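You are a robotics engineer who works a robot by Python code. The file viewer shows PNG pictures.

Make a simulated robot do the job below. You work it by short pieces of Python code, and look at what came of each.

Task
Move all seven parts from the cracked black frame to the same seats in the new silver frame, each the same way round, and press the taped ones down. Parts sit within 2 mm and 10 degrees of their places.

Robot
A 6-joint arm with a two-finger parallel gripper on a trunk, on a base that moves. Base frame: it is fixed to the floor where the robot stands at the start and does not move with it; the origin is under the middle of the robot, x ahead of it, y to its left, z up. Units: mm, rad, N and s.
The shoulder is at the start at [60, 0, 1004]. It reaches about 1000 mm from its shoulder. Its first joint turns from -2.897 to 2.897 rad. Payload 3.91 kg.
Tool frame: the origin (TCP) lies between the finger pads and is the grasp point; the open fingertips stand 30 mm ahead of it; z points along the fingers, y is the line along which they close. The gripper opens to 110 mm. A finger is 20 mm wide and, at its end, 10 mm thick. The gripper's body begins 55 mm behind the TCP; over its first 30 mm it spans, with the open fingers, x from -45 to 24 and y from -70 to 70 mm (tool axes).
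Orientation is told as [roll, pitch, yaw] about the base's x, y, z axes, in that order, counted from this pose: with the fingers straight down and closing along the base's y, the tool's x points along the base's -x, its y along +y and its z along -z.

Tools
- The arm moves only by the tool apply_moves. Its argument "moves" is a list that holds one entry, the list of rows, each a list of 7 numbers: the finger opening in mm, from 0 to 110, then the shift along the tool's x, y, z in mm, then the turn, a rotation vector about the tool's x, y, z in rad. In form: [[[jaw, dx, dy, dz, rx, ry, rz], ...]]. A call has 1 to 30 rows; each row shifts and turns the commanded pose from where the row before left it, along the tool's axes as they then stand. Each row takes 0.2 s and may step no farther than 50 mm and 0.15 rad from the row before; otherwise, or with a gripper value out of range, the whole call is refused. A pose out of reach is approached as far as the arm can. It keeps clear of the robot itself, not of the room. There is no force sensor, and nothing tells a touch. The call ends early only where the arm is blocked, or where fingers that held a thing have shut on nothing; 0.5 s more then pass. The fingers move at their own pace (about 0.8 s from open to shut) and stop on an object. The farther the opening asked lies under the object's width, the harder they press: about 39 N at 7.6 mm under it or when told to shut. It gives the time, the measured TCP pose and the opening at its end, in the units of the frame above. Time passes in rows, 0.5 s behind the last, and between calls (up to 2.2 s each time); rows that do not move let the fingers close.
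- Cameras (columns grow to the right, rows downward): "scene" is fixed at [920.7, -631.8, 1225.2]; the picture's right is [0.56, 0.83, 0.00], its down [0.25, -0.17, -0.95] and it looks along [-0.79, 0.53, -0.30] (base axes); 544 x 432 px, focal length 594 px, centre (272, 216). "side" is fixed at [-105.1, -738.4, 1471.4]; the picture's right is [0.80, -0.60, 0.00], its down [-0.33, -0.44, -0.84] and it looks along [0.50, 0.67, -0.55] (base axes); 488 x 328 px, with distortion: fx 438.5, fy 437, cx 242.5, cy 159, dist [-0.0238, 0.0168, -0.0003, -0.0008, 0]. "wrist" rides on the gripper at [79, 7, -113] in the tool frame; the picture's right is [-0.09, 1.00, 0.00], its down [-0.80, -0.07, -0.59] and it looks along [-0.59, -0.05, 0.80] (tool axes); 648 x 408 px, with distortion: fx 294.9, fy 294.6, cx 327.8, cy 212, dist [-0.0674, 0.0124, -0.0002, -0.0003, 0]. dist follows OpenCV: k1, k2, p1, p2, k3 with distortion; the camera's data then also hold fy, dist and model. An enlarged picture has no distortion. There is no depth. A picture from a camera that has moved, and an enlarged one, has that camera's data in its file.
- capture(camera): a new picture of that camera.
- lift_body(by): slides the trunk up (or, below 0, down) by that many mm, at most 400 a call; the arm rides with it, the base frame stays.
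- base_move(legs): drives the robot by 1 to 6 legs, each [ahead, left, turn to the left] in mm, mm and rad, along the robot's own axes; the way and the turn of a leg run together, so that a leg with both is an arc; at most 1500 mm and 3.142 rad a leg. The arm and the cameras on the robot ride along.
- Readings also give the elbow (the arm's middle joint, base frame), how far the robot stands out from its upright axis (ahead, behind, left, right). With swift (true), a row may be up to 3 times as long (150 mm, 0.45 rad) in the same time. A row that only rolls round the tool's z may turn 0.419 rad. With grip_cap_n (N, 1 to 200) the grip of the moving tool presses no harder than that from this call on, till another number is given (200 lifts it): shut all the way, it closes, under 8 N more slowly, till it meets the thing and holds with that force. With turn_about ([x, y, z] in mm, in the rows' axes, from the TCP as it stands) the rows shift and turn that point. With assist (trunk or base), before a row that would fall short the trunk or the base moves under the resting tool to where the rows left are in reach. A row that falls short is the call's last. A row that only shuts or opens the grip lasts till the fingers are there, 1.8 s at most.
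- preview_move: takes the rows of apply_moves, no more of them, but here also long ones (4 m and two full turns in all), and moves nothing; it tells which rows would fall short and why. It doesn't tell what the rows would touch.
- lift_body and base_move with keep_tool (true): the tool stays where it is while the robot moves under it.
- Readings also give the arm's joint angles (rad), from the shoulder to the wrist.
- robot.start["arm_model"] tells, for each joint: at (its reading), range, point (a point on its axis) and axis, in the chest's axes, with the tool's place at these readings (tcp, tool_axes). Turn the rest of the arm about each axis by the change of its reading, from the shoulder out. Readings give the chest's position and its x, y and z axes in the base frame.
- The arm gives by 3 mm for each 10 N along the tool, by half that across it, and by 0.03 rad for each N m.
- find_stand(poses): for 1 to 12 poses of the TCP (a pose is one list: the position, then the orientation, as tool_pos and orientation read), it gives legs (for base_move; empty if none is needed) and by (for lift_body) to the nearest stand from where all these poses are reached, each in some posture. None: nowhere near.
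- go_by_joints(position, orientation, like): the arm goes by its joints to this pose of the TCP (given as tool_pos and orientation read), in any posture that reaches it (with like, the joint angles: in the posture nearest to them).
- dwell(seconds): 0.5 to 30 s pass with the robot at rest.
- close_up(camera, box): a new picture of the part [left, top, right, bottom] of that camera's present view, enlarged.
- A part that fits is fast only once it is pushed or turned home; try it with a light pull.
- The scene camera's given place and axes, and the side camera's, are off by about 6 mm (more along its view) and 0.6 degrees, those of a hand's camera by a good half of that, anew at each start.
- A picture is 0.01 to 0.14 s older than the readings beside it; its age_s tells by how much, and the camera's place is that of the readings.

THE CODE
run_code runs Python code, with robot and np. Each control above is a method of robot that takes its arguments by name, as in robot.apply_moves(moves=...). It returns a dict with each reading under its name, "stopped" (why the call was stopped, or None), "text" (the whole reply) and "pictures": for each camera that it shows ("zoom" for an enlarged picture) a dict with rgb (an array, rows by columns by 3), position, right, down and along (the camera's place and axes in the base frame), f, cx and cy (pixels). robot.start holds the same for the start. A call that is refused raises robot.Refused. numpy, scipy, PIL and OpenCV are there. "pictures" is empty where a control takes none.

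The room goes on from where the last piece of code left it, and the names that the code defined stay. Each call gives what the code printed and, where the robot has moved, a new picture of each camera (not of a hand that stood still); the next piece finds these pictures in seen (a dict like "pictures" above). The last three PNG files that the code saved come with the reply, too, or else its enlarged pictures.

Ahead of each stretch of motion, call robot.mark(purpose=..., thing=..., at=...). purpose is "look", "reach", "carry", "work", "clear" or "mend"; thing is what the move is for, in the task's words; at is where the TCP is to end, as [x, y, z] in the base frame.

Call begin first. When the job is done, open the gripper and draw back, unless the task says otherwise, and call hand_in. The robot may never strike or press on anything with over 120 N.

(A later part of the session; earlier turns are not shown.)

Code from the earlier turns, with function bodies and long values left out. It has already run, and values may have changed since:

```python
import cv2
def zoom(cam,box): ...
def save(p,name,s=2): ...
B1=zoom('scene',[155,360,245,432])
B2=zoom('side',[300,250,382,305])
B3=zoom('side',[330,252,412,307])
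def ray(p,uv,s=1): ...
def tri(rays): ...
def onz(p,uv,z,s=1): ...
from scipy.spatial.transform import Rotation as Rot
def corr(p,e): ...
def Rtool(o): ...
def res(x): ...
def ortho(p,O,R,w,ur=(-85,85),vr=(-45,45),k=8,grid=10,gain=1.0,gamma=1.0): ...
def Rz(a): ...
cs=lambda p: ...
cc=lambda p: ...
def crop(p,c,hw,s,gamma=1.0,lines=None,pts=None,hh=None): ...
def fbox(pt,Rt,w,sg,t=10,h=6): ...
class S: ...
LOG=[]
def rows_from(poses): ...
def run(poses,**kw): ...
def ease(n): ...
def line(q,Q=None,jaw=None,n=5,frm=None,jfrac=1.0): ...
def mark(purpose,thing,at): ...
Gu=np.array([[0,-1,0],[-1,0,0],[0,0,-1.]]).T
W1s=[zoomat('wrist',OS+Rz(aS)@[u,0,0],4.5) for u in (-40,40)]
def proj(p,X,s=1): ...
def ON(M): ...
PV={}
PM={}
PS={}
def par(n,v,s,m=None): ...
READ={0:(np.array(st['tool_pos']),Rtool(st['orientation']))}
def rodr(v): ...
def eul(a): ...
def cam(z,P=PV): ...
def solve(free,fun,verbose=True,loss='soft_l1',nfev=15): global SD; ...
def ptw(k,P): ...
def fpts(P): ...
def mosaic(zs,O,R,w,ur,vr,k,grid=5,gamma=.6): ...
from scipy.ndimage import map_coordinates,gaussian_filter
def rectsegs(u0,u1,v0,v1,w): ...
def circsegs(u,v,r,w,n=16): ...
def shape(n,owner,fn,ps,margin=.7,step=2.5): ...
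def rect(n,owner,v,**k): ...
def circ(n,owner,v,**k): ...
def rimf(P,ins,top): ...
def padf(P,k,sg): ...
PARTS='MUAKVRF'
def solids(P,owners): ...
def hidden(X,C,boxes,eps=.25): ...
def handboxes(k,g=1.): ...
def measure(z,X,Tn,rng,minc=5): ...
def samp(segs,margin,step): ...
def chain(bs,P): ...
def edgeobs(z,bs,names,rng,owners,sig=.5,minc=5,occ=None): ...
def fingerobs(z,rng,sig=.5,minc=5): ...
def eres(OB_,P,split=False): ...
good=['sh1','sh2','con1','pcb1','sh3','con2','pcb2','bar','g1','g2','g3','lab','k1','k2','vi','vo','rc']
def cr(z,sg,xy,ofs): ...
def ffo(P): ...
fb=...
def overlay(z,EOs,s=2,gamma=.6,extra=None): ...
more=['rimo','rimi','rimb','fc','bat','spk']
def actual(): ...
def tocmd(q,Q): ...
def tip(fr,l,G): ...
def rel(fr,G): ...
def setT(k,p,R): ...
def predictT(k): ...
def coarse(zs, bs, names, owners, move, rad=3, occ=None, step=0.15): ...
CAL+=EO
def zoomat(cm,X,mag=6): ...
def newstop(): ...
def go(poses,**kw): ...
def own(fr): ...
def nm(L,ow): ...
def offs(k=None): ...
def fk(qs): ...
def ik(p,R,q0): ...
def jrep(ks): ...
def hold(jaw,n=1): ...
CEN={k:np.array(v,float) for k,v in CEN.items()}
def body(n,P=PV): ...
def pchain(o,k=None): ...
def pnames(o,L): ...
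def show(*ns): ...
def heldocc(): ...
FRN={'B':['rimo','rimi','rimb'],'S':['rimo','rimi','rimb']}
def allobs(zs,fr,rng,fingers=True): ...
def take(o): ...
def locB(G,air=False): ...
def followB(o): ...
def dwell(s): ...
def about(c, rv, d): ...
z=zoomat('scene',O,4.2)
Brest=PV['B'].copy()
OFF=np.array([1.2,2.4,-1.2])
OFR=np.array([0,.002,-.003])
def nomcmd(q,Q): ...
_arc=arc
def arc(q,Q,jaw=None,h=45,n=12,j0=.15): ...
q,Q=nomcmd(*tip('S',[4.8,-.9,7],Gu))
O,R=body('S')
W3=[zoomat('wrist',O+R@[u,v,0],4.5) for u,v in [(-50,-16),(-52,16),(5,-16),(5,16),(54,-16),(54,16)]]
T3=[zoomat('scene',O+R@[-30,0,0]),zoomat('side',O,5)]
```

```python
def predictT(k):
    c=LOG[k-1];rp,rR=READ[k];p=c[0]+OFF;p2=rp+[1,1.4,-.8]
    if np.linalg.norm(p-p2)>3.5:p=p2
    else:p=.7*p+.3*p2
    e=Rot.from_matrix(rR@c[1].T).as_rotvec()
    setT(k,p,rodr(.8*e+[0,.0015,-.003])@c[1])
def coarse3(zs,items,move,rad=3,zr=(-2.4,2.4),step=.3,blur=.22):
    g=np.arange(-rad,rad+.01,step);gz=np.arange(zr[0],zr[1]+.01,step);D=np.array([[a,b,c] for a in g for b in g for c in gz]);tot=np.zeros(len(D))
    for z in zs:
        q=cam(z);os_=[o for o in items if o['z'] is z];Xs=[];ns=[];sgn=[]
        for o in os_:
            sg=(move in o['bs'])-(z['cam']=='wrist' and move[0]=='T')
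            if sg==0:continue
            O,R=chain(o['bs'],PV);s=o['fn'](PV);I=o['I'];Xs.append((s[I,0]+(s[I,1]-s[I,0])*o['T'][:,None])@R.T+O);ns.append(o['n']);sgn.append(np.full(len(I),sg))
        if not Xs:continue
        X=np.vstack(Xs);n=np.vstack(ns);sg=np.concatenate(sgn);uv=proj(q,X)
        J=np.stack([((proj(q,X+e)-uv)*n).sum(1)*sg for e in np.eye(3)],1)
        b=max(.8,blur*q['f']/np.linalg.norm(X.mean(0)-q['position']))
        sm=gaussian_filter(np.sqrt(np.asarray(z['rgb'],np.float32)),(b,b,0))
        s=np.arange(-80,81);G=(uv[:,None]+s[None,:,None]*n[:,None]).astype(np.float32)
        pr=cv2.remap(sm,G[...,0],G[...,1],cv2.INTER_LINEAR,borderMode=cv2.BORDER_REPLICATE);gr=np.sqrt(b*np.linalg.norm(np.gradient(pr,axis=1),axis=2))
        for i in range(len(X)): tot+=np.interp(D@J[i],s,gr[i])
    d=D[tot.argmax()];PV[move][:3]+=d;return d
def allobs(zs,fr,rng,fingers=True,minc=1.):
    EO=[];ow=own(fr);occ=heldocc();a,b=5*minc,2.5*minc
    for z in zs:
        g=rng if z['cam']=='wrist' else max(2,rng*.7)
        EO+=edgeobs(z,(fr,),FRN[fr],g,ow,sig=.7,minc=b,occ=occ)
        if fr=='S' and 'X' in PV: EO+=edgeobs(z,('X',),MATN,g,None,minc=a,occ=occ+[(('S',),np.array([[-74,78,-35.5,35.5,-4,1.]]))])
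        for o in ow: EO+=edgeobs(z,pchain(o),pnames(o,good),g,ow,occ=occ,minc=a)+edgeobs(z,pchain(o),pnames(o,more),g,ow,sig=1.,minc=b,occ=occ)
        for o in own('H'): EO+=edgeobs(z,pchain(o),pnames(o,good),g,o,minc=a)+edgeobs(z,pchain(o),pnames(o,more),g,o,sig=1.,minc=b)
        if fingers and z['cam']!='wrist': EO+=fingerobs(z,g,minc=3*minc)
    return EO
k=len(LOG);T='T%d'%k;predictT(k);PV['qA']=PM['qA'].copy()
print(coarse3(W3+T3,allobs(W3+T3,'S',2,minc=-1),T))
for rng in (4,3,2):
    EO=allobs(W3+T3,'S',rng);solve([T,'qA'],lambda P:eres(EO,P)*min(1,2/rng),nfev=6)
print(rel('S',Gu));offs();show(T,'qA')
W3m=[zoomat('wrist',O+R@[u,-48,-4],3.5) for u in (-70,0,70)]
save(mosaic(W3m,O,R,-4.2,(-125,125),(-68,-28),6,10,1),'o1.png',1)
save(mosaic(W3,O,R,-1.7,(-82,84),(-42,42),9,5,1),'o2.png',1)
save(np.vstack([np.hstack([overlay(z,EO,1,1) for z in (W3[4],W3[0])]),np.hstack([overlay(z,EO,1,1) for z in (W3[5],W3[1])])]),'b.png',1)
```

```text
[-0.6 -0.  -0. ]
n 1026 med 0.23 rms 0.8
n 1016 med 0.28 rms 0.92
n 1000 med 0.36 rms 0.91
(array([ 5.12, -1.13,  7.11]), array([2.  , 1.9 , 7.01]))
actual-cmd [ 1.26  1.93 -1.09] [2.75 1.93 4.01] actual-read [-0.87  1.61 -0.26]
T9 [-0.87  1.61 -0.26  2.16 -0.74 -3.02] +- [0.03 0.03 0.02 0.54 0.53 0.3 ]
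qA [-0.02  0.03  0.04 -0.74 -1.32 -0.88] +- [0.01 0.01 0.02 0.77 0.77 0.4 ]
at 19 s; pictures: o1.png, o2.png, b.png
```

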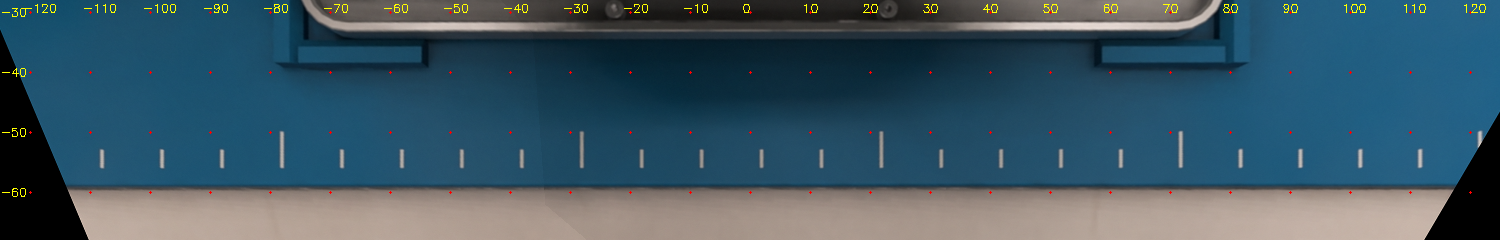

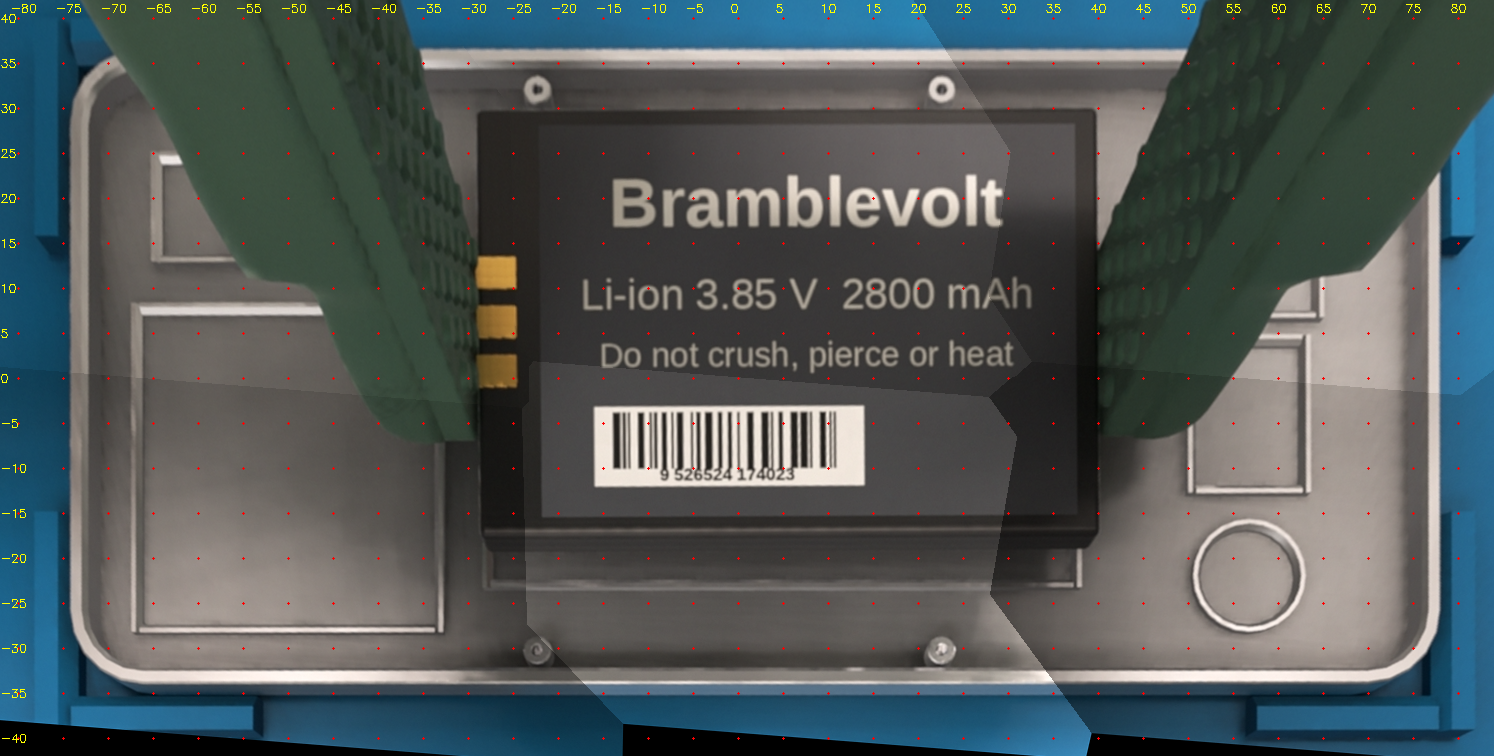

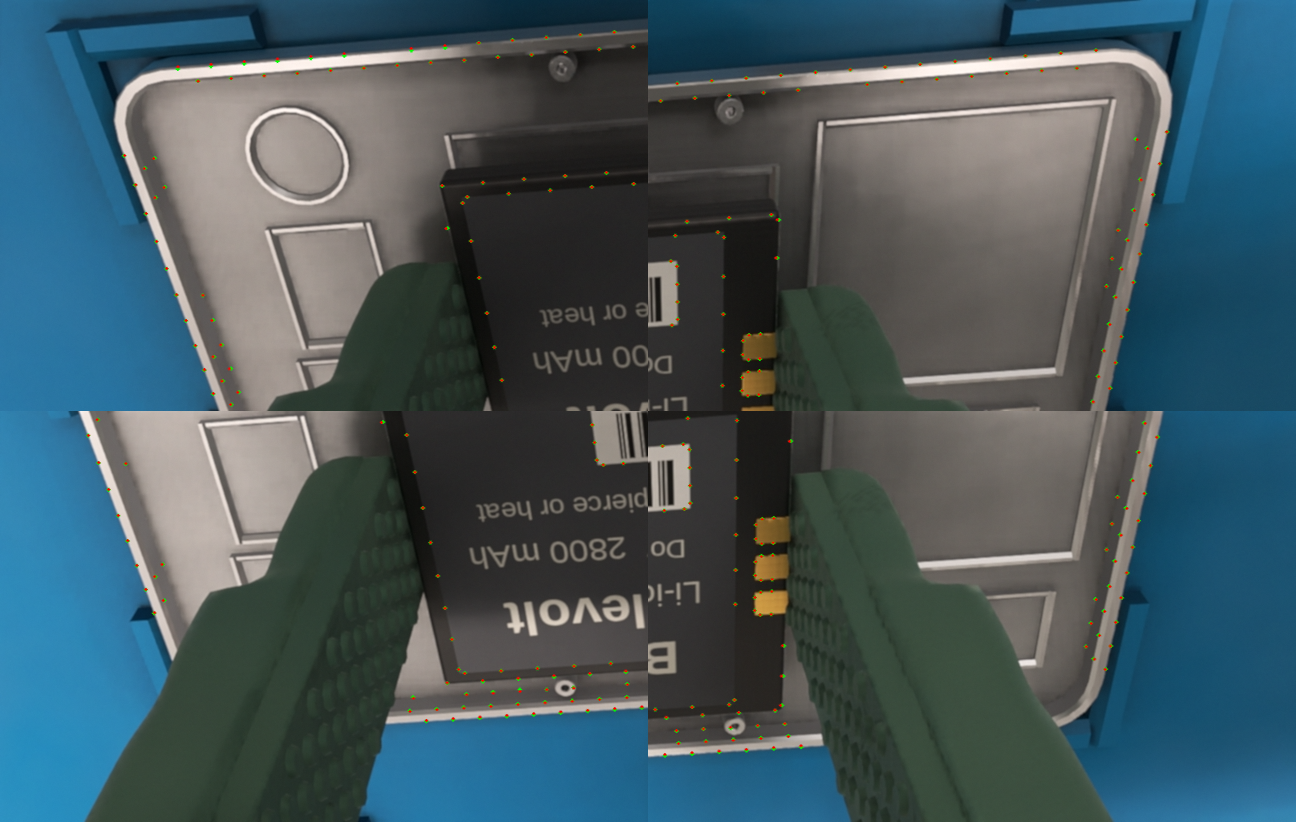

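```python
par('X',PV['S'].copy(),[5,5,5,.0003,.0003,.1]);PM['X'][3:5]=0
par('tick',[.3,3,6],.3)
def tickf(P):
    h,a,b=P['tick'];return np.concatenate([rectsegs(1.8+10*i-h,1.8+10*i+h,-55.9,-55.9+(b if i%5==2 else a),-4.2) for i in range(-12,13)])
shape('tick','mat',tickf,['tick'],1.0,2.);MATN=['tick']
shape('bosses','frame',lambda P:np.concatenate([circsegs(a*P['boss'][0],b*P['boss'][1],P['bossr'][0],0,8) for a in (-1,1) for b in (-1,1)]),['boss'],10);par('bossr',[1.5],.3)
par('ribw',[-1.7],.5)
SEAT=dict(M=[-67.2,-32.8,-28.2,8.2],A=[-28.1,38.1,-23,23],K=[50.1,63.3,-12.8,4.6],U=[48.4,65,6.7,29.2],R=[-65.2,-53.5,12.8,24.5],F=[-46.2,-36.4,13.7,23.5])
for o,v in SEAT.items():
    par('seat'+o,v,.7);shape('seat'+o,'frame',lambda P,o=o:rectsegs(*P['seat'+o],P['ribw'][0]),[],1.5,4 if o in 'MA' else 2.5)
par('seatV',[56.7,-21.9,6.2],.7);shape('seatV','frame',lambda P:circsegs(*P['seatV'],P['ribw'][0]),[],10)
SN=['seat'+o for o in PARTS]
FRN['S']=['rimo','rimi','bosses']+SN
for rng in (3,2):
    EO=allobs(W3+T3+W3m,'S',rng)
    for z in [B1,B2,B3]+W1s: EO+=edgeobs(z,('S',),['bosses']+SN,2,'',sig=.7,minc=2.5)+edgeobs(z,('X',),MATN,2,None)
    r=solve(['scene','side','wrist','T1','T2','J2',T,'qA','S','X','tick','boss','bossr','ribw','pad','rim','fc','bat','spk']+good+SN+(['B0'] if 'B0' in PV else []),lambda P:np.r_[eres(CAL+EO,dict(P,B=P['B0'])),fb(dict(P,B=P['B0'])),(P['pad'][0]+P['pad'][1])*100],nfev=6) if 'B0' in PV else None
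    if 'B0' not in PV:
        par('B0',[445.82,-133.94,805.45,-.0011,-.02217,-1.75049],[50,50,50,.1,.1,.1]);solve(['X','tick','bossr','ribw']+SN,lambda P:eres(EO,P),nfev=5)
show('scene','side','wrist','B0','S','X','tick','boss','bossr','ribw','pad','rim',*SN,'fc','bat','spk',*good,'qA');print(rel('S',Gu));CAL2=list(EO)
for o in PARTS:
    v=PV['seat'+o];print(o,v[:2] if o=='V' else np.array([v[:2].mean(),v[2:].mean(),v[1]-v[0],v[3]-v[2]]))
```

```text
n 2762 med 0.52 rms 1.16
n 8142 med 0.39 rms 0.82
scene [ 4.1  -3.19 -5.41  4.45  2.24  5.71] +- [1.22 0.68 0.68 0.39 1.55 0.64]
side [-1.24  2.03  4.62  0.61  1.08  1.62] +- [1.37 0.79 0.68 0.49 1.36 0.94]
wrist [ 0.32  1.    0.37  5.08  2.51 -3.42] +- [0.1  0.23 0.06 1.47 0.55 0.27]
B0 [  446.24  -133.95   805.45    -1.02   -22.66 -1750.36] +- [0.64 0.62 0.62 0.44 0.44 1.61]
S [ 414.79 -394.08  806.64    0.07    0.   -784.26] +- [0.69 0.63 0.63 0.3  0.26 1.62]
X [ 414.69 -394.12  806.71    0.      0.     -0.78] +- [0.69 0.63 0.63 0.   0.   0.  ]
tick [0.31 3.07 6.07] +- [0.01 0.02 0.03]
boss [22.25 30.81] +- [0.02 0.02]
bossr [1.47] +- [0.01]
ribw [-1.69] +- [0.03]
pad [-9.72  9.72  0.78] +- [0.02 0.02 0.02]
rim [ 1.77 75.   34.68  1.82  0.61 -2.59] +- [0.02 0.02 0.01 0.01 0.02 0.03]
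seatM [-67.61 -33.02 -28.22   8.14] +- [0.03 0.03 0.02 0.03]
seatU [48.58 64.72  6.64 29.18] +- [0.05 0.06 0.05 0.05]
seatA [-28.15  37.65 -23.16  23.11] +- [0.03 0.04 0.02 0.03]
seatK [ 50.01  63.12 -12.77   4.45] +- [0.04 0.03 0.03 0.05]
seatV [ 56.78 -21.98   6.19] +- [0.03 0.03 0.02]
seatR [-65.28 -53.45  12.91  24.86] +- [0.05 0.05 0.04 0.04]
seatF [-46.05 -36.42  14.02  23.39] +- [0.06 0.06 0.08 0.06]
fc [-45.18 -37.67  15.08  22.2    0.96] +- [0.05 0.05 0.05 0.05 0.05]
bat [-26.89  36.96 -21.49  21.57   1.81] +- [0.03 0.03 0.02 0.02 0.03]
spk [ 51.68  62.35 -10.9    2.63   1.18] +- [0.04 0.03 0.03 0.04 0.04]
sh1 [-63.11 -45.21 -23.99  -9.05   1.19] +- [0.03 0.03 0.02 0.02 0.03]
sh2 [-63.1  -41.26  -5.96   3.92   1.19] +- [0.03 0.03 0.02 0.02 0.03]
con1 [-40.35 -36.92 -22.23 -13.8   -0.59] +- [0.03 0.03 0.03 0.03 0.04]
pcb1 [-66.23 -34.04 -27.11   7.05  -1.58] +- [0.03 0.02 0.02 0.01 0.03]
sh3 [51.39 62.16 18.12 26.47  1.27] +- [0.04 0.04 0.03 0.03 0.03]
con2 [53.43 59.9  10.42 12.9   0.18] +- [0.05 0.06 0.03 0.04 0.04]
pcb2 [49.66 63.86  7.93 28.13 -1.55] +- [0.03 0.03 0.02 0.04 0.03]
bar [-15.29  12.43 -16.9   -8.72   2.07] +- [0.02 0.02 0.01 0.01 0.03]
g1 [-27.32 -23.16   3.4    6.67   2.03] +- [0.03 0.03 0.02 0.02 0.03]
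g2 [-27.32 -23.16  -1.62   1.67   2.04] +- [0.03 0.03 0.01 0.02 0.03]
g3 [-27.32 -23.16  -6.63  -3.33   2.04] +- [0.03 0.03 0.01 0.01 0.03]
lab [-20.73  34.28 -19.99  20.01   2.07] +- [0.02 0.03 0.01 0.01 0.03]
k1 [ 52.9   55.15 -10.88  -9.04   1.33] +- [0.04 0.04 0.03 0.03 0.05]
k2 [ 58.39  60.64 -10.89  -9.03   1.35] +- [0.04 0.04 0.03 0.03 0.04]
vi [ 56.78 -21.96   3.01   0.94] +- [0.03 0.02 0.01 0.04]
vo [ 56.87 -21.88   4.77   0.7 ] +- [0.03 0.02 0.01 0.04]
rc [-64.22 -54.79  14.09  23.37   1.82] +- [0.04 0.05 0.03 0.04 0.04]
qA [-0.01  0.03  0.07 -0.98 -0.53 -0.68] +- [0.03 0.03 0.04 1.7  1.01 0.54]
(array([ 5.06, -1.14,  7.1 ]), array([1.62, 0.78, 6.52]))
M [-50.32 -10.04  34.59  36.36]
U [56.65 17.91 16.14 22.53]
A [ 4.75 -0.02 65.8  46.26]
K [56.56 -4.16 13.1  17.22]
V [ 56.78 -21.98]
R [-59.36  18.89  11.83  11.95]
F [-41.24  18.71   9.63   9.37]
at 19 s; pictures: none, as the robot has not moved
```

```python
FRN['B']=['rimo','rimi','rimb']
def loc(fr,G,air=False,rad=3,verbose=True):
    k=len(LOG);O,R=body(fr);ow=own(fr);T='T%d'%k;B0=PV[fr].copy();p,Q=actual()
    zf=[zoomat('scene',O,4.2),zoomat('side',O)] if fr=='B' else [zoomat('scene',O+R@[-30,0,0]),zoomat('side',O+R@[0,-8,0],5)]
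    if abs(G[0,1])>.7: zs=[zoomat('wrist',O+R@[u,0 if fr=='B' else -13,0],3.3 if fr=='B' else 2.8) for u in (44,-42)]
    else: zs=[zoomat('wrist',O+R@[u,0 if fr=='B' else -11,0],3.2) for u in (25,-42)]
    zs.append(zoomat('wrist',p+Q@[0,0,30],6))
    PM[fr]=PV[fr].copy();PS[fr]=np.array([2,2,2,.03,.03,.03] if air else ([1,1,.1,.003,.001,.02] if fr=='B' else [.3,.3,.01,.0002,.0002,.005]))
    for o in ow:
        if not air or True: PM['q'+o]=PV['q'+o]*[1,1,0,0,0,1];PS['q'+o]=np.array([.15,.15,.01,.0005,.0005,.015])
    if fr=='B':
        keep=lambda L:[o for o in L if o['bs'][0]=='B']
        coarse3(zf,keep(allobs(zf,fr,2,False,-1)),'B',rad,(-2.4,2.4) if air else (0,0))
        for rng in (4,3,3):
            EO=keep(allobs(zf,fr,rng,False));solve(['B'],lambda P:eres(EO,P)*min(1,2/rng),verbose=False,nfev=5)
    coarse3(zs+zf,allobs(zs+zf,fr,2,True,-1),T,rad)
    PM[T]=PV[T].copy();PS[T]=np.array([1,1,1,.003,.003,.004])
    for rng in (5,4,3):
        EO=allobs(zs+zf,fr,rng);solve([T]+['q'+o for o in ow+own('H')],lambda P:eres(EO,P)*min(1,1.5/rng),verbose=False,nfev=4)
    for rng in (3,2):
        EO=allobs(zs+zf,fr,rng);solve([T,fr]+['q'+o for o in ow+own('H')],lambda P:eres(EO,P),verbose=rng==2,nfev=5)
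    print('tip in frame',*rel(fr,G));offs();print(fr,'moved',(PV[fr]-B0)*[1,1,1,1e3,1e3,1e3])
    print({o:list(np.round(PV['q'+o][[0,1,5]]*[1,1,1e3],2).tolist()) for o in ow})
    for o in own('H'): show('q'+o);print('held',o,'vs seat',*partrel(o,fr))
    global ZS,EOS
    ZS,EOS=zs+zf,EO
    save(np.hstack([overlay(z,EO,1,.7) for z in zs[:2]]),'a.png',1)
    c=p+Q@[0,0,30];save(np.hstack([crop(cam(z),proj(cam(z),c),hw,650/2/hw,.7,hh=hw*.8)[:515,:645] for z,hw in zip(zf,(110,85))]),'b.png',1)
    save((255*(zs[2]['rgb']/255.)**.7),'c.png',1.5)
def partrel(o,fr):
    O,R=body(fr);o2,R2=chain(pchain(o),PV);return R.T@(o2+R2@CEN[o]-O)-CEN[o],1000*Rot.from_matrix(R.T@R2).as_rotvec()
def place(o,d,rot=True,fr='S'):
    # command that brings the held part to its seat, offset by d
    O,R=body(fr);o2,R2=chain(pchain(o),PV);e,rv=partrel(o,fr)
    return about(o2+R2@CEN[o],-R@rv/1000*rot,R@(np.array(d)-e))
q,Q=place('A',[0,0,1.9])
r=go(line(q,Q,0,n=2));loc('S',Gu)
```

```text
t 20.1 stopped None cmd [ 415.89 -399.41  838.45] read-cmd [ 0.91 -0.29 -0.75] rot err mrad [0.09 3.15 2.37] jaw 0 63.5
n 1276 med 0.37 rms 0.92
tip in frame [ 5.1  -0.53  0.76] [-8.38 -5.86 -2.98]
actual-cmd [ 2.22  1.63 -1.05] [-0.68  2.71  2.31] actual-read [ 1.31  1.92 -0.3 ]
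S moved [ 0.03 -0.02  0.    0.07  0.01  0.4 ]
{}
qA [-0.03  0.03  0.15  0.98 -0.27 -0.46] +- [0.01 0.02 0.03 1.   1.04 0.5 ]
held A vs seat [0.27 0.38 1.91] [-0.71 -0.45 -1.94]
at 20 s; pictures: scene, wrist, side, a.png, b.png, c.png
```

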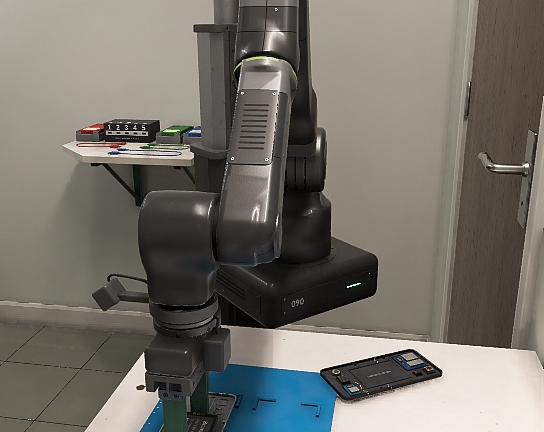

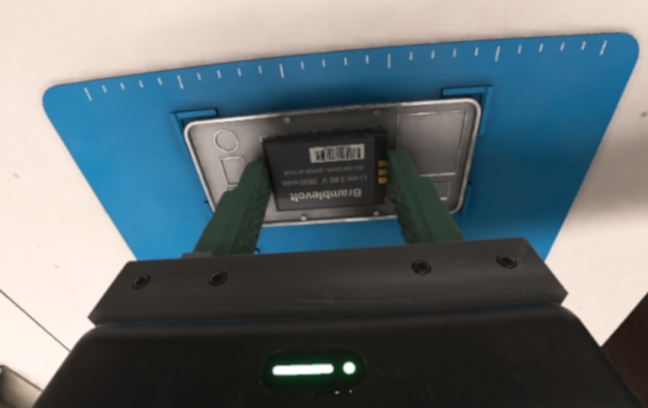

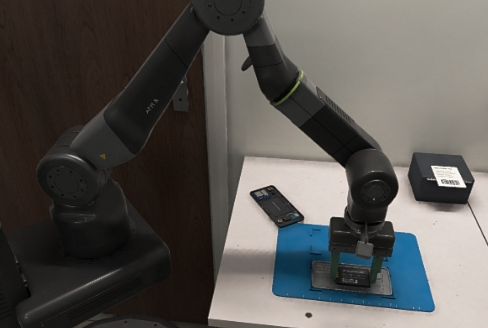

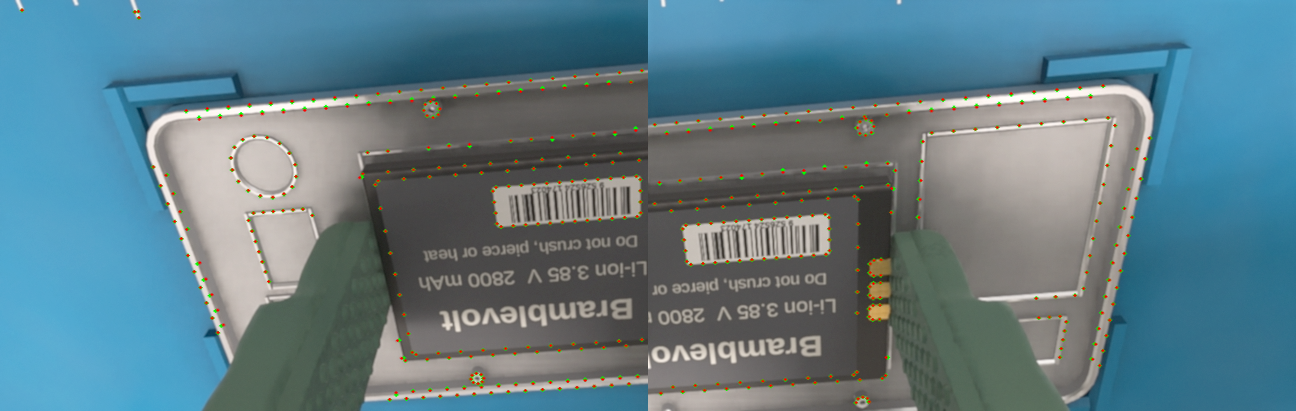

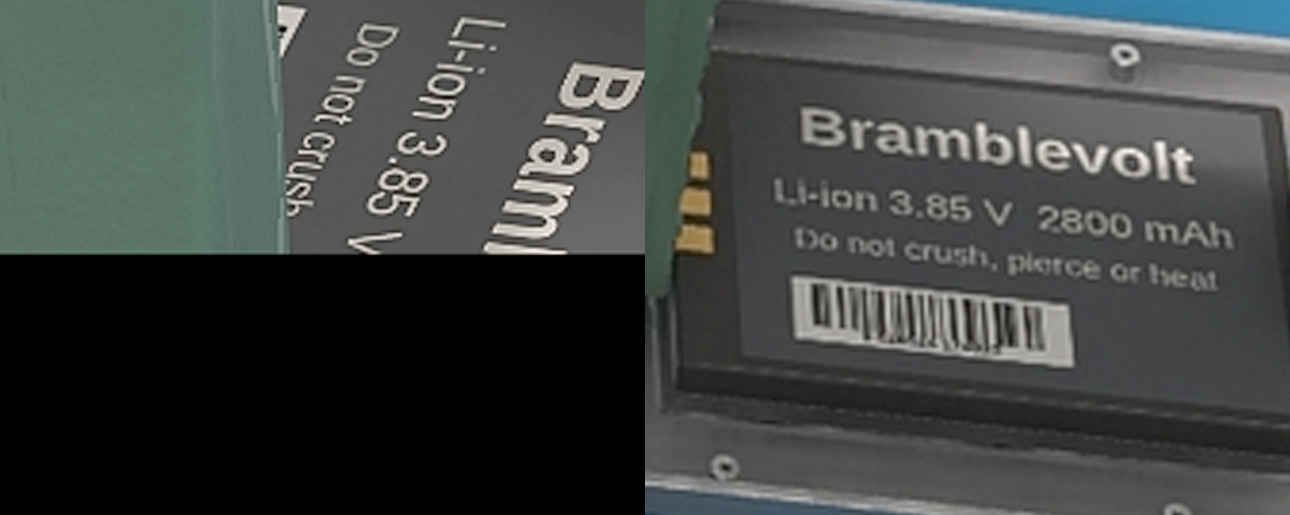

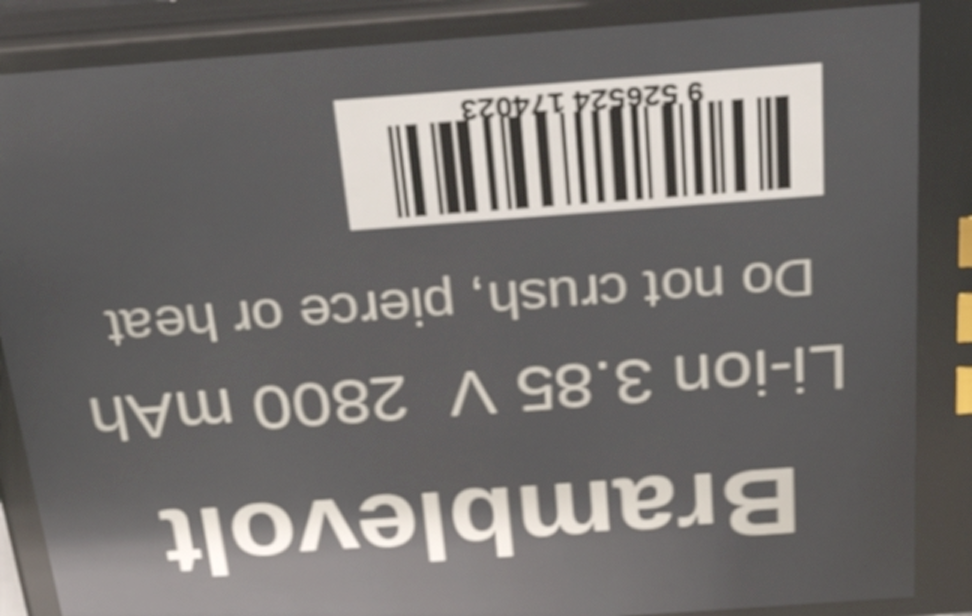

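```python
q,Q=place('A',[0,0,-.5],False)
r=go(line(q,Q,0,n=2));loc('S',Gu)
```

```text
t 20.8 stopped None cmd [ 415.43 -399.49  836.04] read-cmd [1.57 0.09 0.16] rot err mrad [-0.62  2.44  4.38] jaw 0 63.5
n 1276 med 0.39 rms 1.03
tip in frame [ 5.4  -0.62 -0.55] [-8.31 -6.67 -2.99]
actual-cmd [2.82 1.41 0.06] [-1.14  2.07  2.49] actual-read [ 1.25  1.32 -0.11]
S moved [ 0.01 -0.05  0.01  0.06  0.03  0.18]
{}
qA [-0.03  0.05  0.11  1.35 -0.57 -0.71] +- [0.01 0.02 0.03 1.01 1.05 0.5 ]
held A vs seat [0.57 0.31 0.56] [-0.28 -1.56 -2.2 ]
at 21 s; pictures: scene, wrist, side, a.png, b.png, c.png
```

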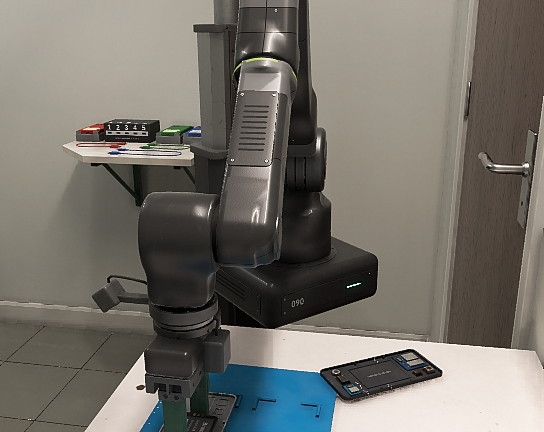

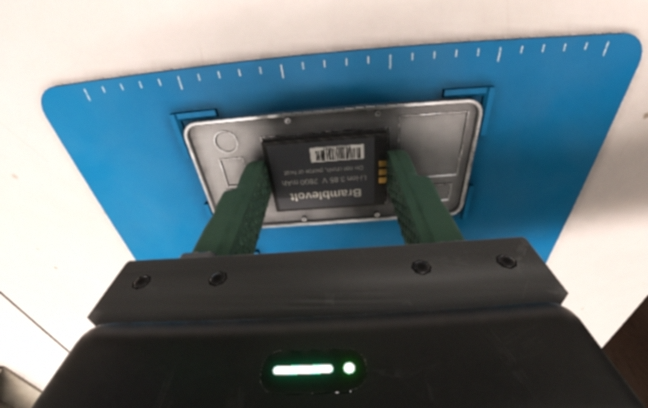

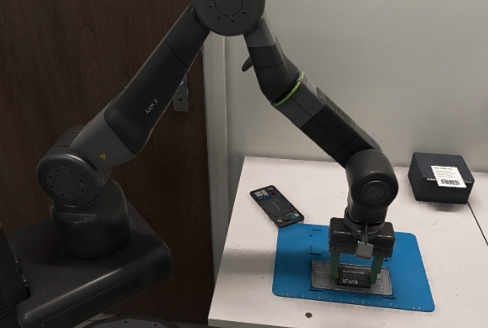

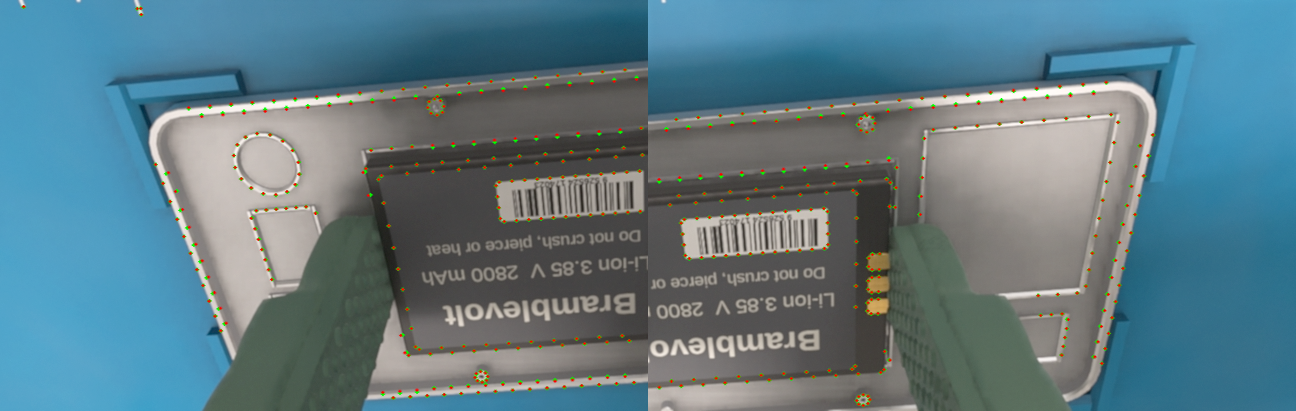

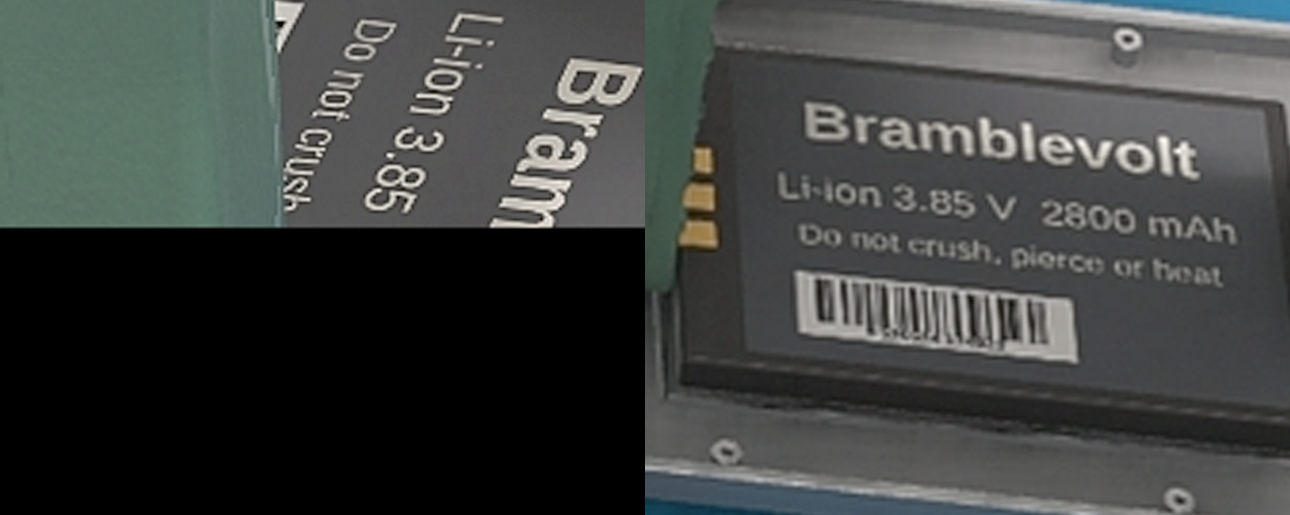

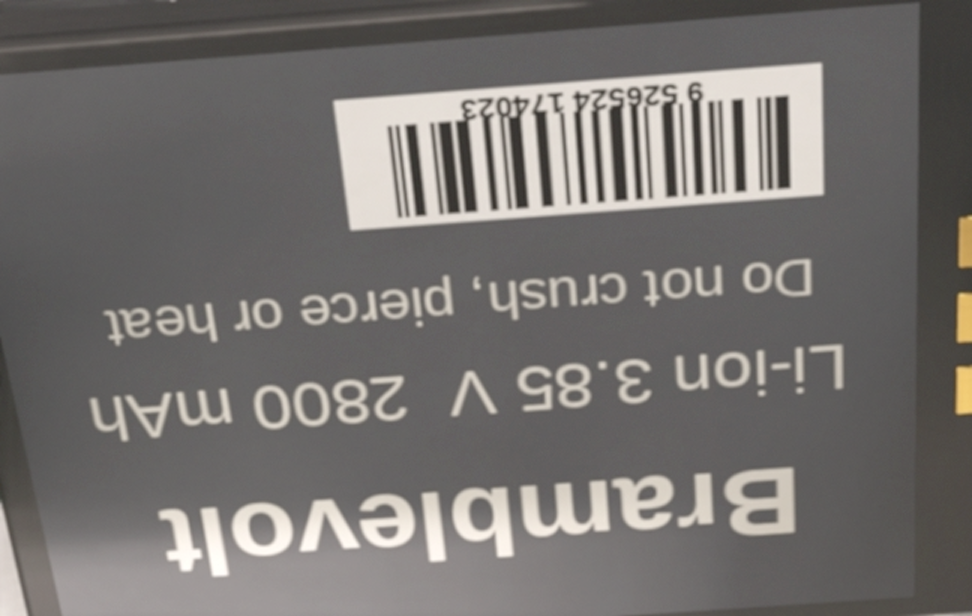

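```python
q,Q=place('A',[-.05,0,.2],False)
r=go(line(q,Q,0,n=1));loc('S',Gu)
```

```text
t 21.1 stopped None cmd [ 414.77 -399.27  835.67] read-cmd [1.93 0.27 0.43] rot err mrad [0.09 1.74 3.38] jaw 0 63.5
n 1268 med 0.38 rms 0.99
tip in frame [ 5.2  -0.66 -1.21] [-7.9  -6.71 -2.49]
actual-cmd [ 3.27  1.31 -0.24] [-0.93  1.67  2.56] actual-read [ 1.34  1.04 -0.67]
S moved [-0.02  0.02 -0.    0.03 -0.09 -0.42]
{}
qA [-0.03  0.03  0.12  0.73 -0.23 -0.59] +- [0.01 0.02 0.03 0.98 1.04 0.49]
held A vs seat [ 0.36  0.25 -0.08] [-0.5  -1.27 -1.59]
at 21 s; pictures: scene, wrist, side, a.png, b.png, c.png
```

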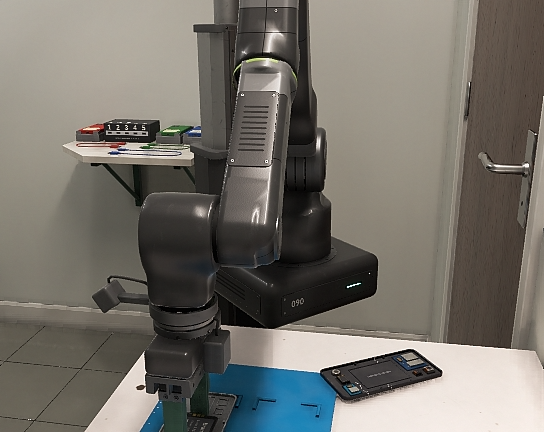

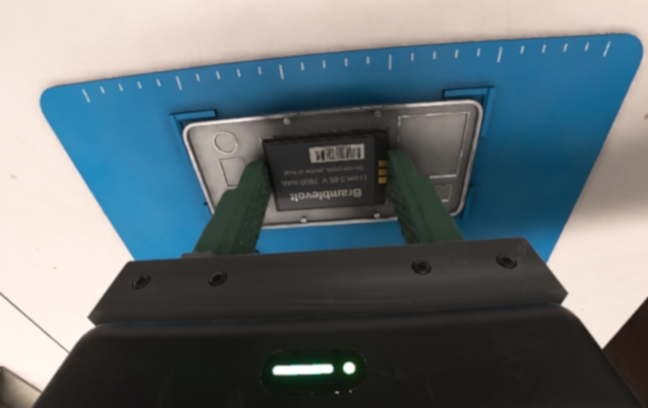

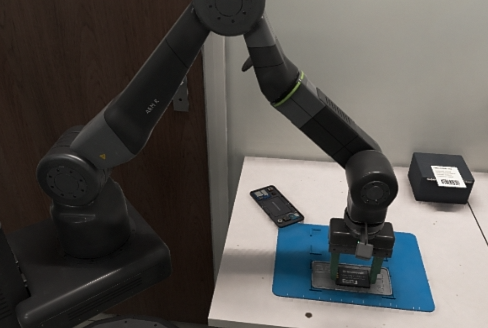

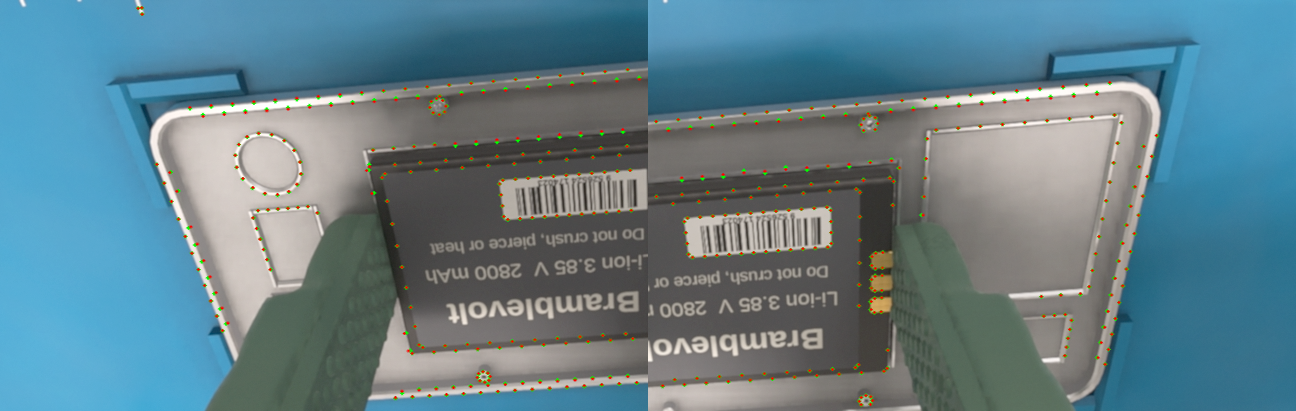

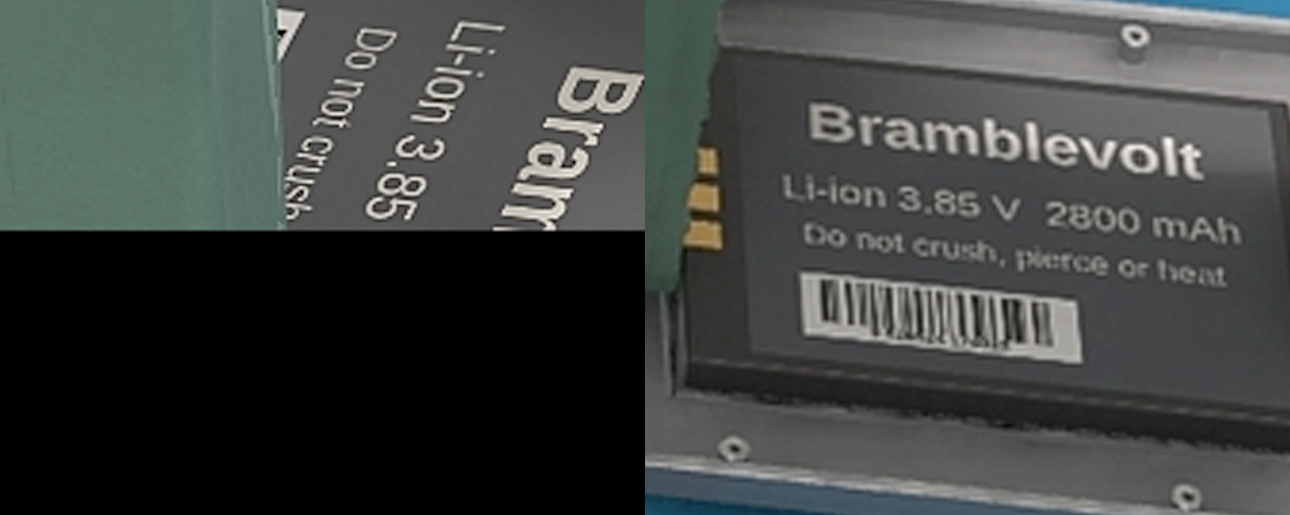

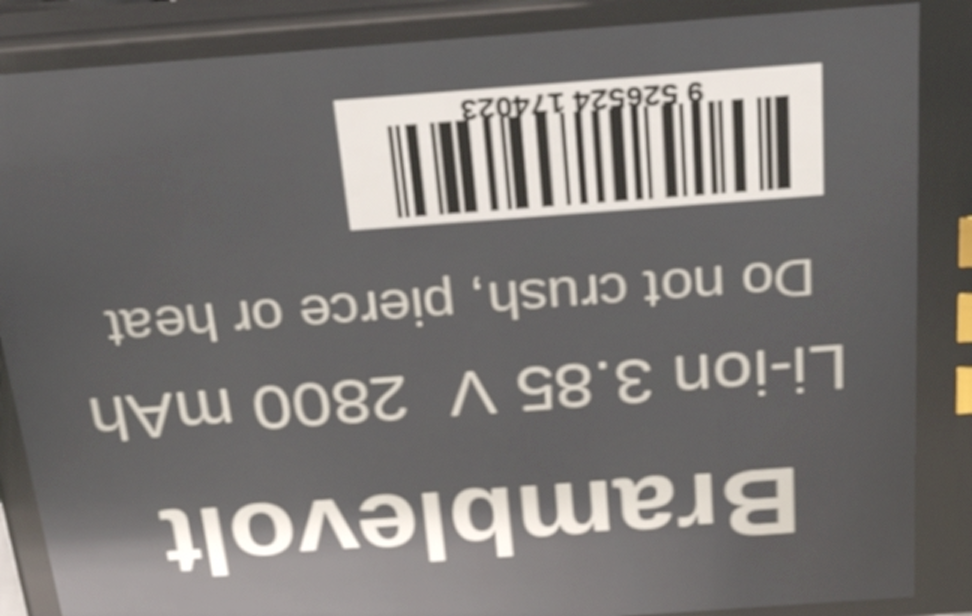

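```python
q=S.p+[.7,-.2,-2.8];mark('work','battery',q)
r=go(line(q,None,0,n=3)+[(q,S.R,0)]*5);loc('S',Gu)
```

```text
t 22.8 stopped None cmd [ 415.47 -399.47  832.87] read-cmd [1.03 0.27 3.03] rot err mrad [1.5  1.73 1.37] jaw 0 63.5
n 1275 med 0.38 rms 1.02
tip in frame [ 5.1  -0.74 -1.33] [-6.79 -5.43 -4.17]
actual-cmd [2.17 1.52 2.44] [0.68 1.67 1.53] actual-read [ 1.14  1.25 -0.58]
S moved [-0.28  0.04 -0.01  0.01 -0.14  0.64]
{}
qA [-0.04  0.03  0.16  0.86  0.39 -0.31] +- [0.01 0.02 0.03 1.   1.02 0.49]
held A vs seat [ 0.26  0.18 -0.15] [ 0.76  0.63 -2.98]
at 23 s; pictures: scene, wrist, side, a.png, b.png, c.png
```

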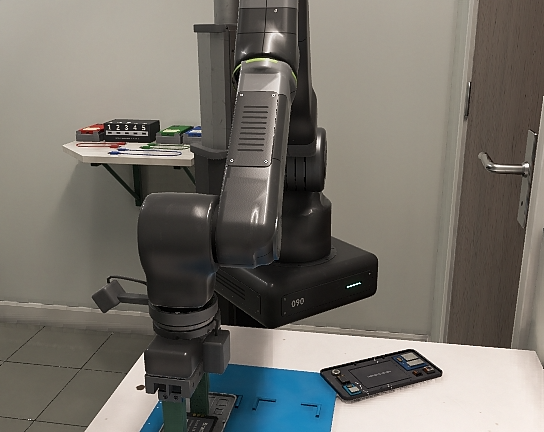

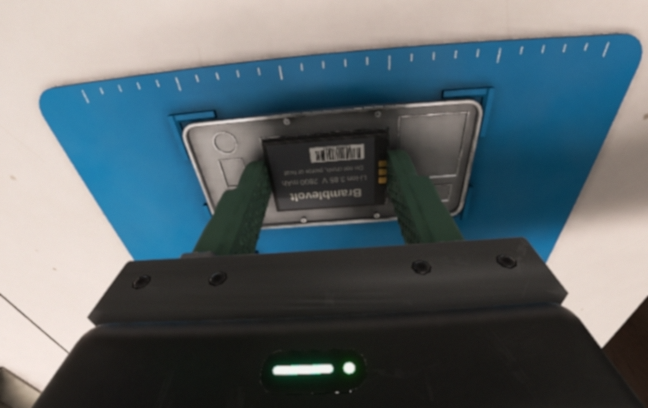

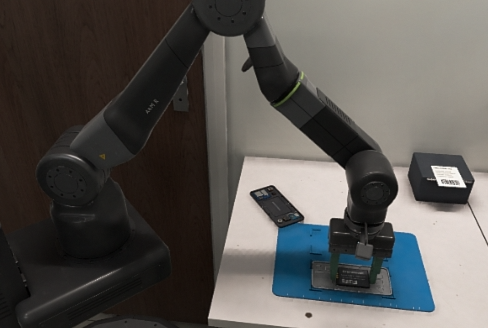

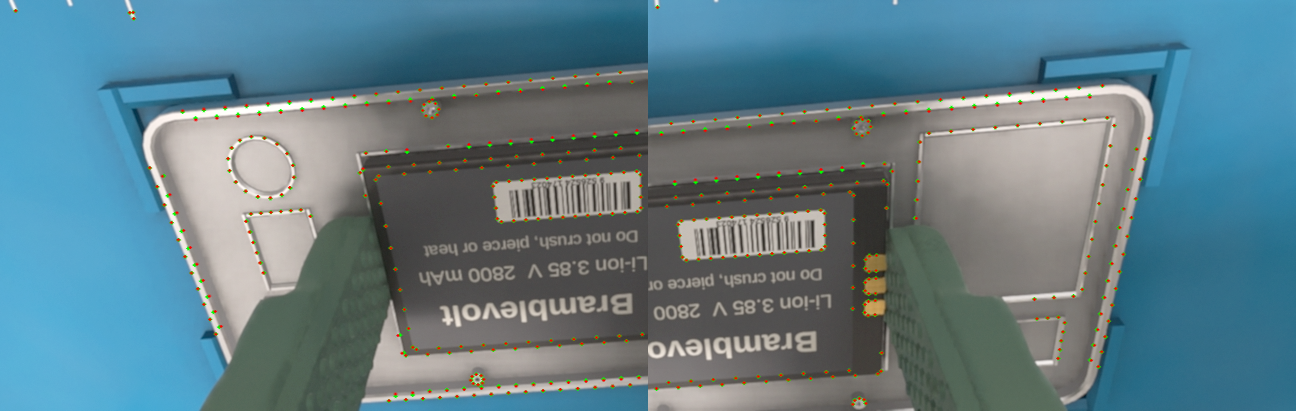

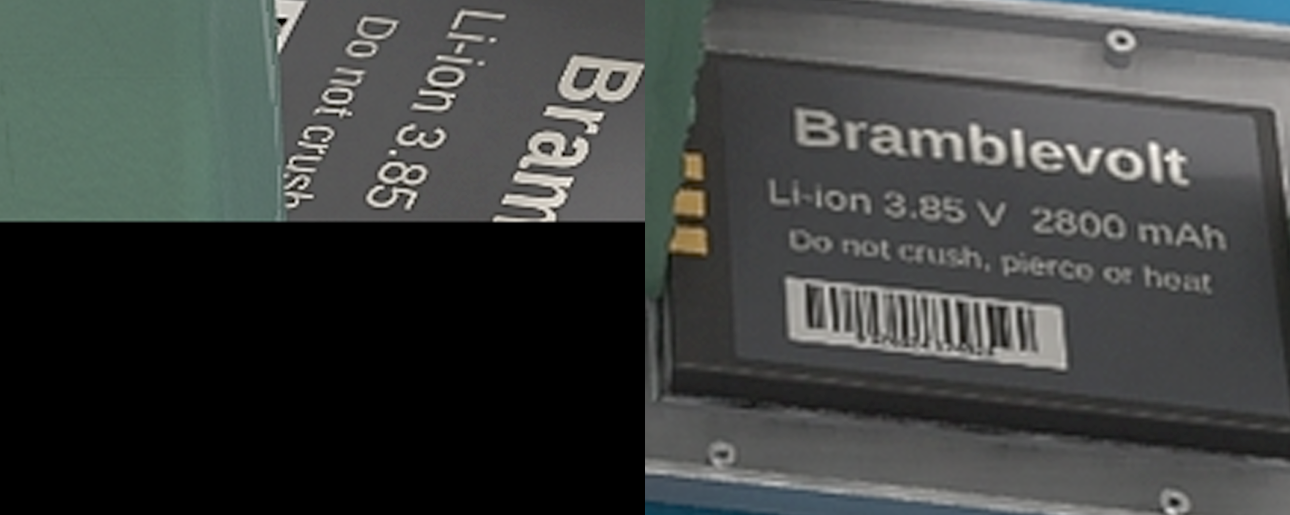

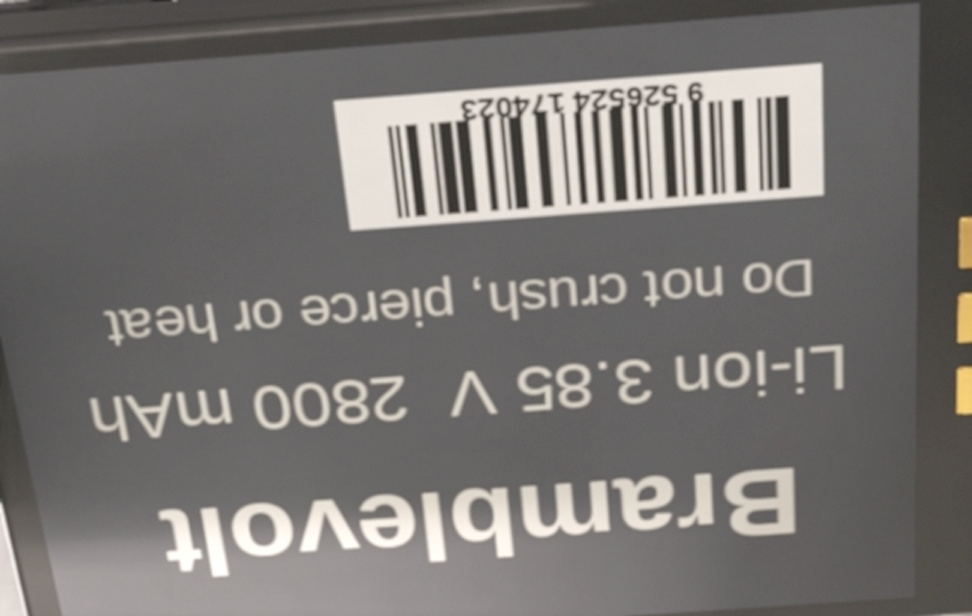

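```python
Srest=PV['S'].copy()
def follow(o,fr,e):
    # frame pose if it is still stuck to the held part as it was (e = part pose in frame)
    o2,R2=chain(pchain(o),PV);R=R2@e[1].T;PV[fr]=np.r_[o2-R@e[0],Rot.from_matrix(R).as_euler('xyz')]
def inframe(o,fr):
    O,R=body(fr);o2,R2=chain(pchain(o),PV);return R.T@(o2-O),R.T@R2
def shiftcheck(z0,z1,X,hw=30):
    # picture shift (px) of the patch around X between two zooms of one camera
    out=[]
    for x in X:
        c=proj(cam(z0),x);n=(c+.5-[z0['cx'],z0['cy']])/z0['f'];ims=[]
        for z in (z0,z1):
            g=np.arange(-hw,hw)/z0['f'];U,V=np.meshgrid((n[0]+g)*z['f']+z['cx']-.5,(n[1]+g)*z['f']+z['cy']-.5)
            ims.append(cv2.remap(np.asarray(z['rgb'],np.float32).mean(2),U.astype(np.float32),V.astype(np.float32),cv2.INTER_CUBIC,borderMode=cv2.BORDER_REPLICATE))
        out.append(cv2.phaseCorrelate(ims[0],ims[1],cv2.createHanningWindow((2*hw,2*hw),cv2.CV_32F))[0])
    return np.array(out)
Z0=ZS;e=inframe('A','S');O0,R0_=body('S')
q=S.p+[0,0,4.7];mark('work','battery',q)
r=go(line(q,None,0,n=4));follow('A','S',e);PV['S'][[0,1,3,4,5]]=Srest[[0,1,3,4,5]];loc('S',Gu,air=True,rad=1.5)
print('wrist',shiftcheck(Z0[0],ZS[0],[O0+R0_@[57,-22,-2]]),'side',shiftcheck(Z0[4],ZS[4],[O0+R0_@[57,-22,-2],O0+R0_@[0,-10,2]],20))
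```

```text
t 23.7 stopped None cmd [ 415.47 -399.47  837.57] read-cmd [ 0.63 -0.53 -1.77] rot err mrad [0.08 1.74 4.38] jaw 0 63.5
n 1264 med 0.37 rms 1.0
tip in frame [ 5.11 -0.64 -1.28] [-8.23 -4.07 -3.49]
actual-cmd [ 2.23  1.54 -2.08] [2.07 2.74 2.46] actual-read [ 1.6   2.07 -0.31]
S moved [-0.04 -0.   -0.51  1.68  0.38  0.27]
{}
qA [-0.04  0.07  0.12  1.68 -0.29 -0.81] +- [0.01 0.02 0.03 1.01 1.03 0.49]
held A vs seat [ 0.26  0.3  -0.16] [ 0.13  1.31 -2.82]
wrist [[-0.08 -0.5 ]] side [[-0.32  0.09]
 [-0.4   0.14]]
at 24 s; pictures: scene, wrist, side, a.png, b.png, c.png
```

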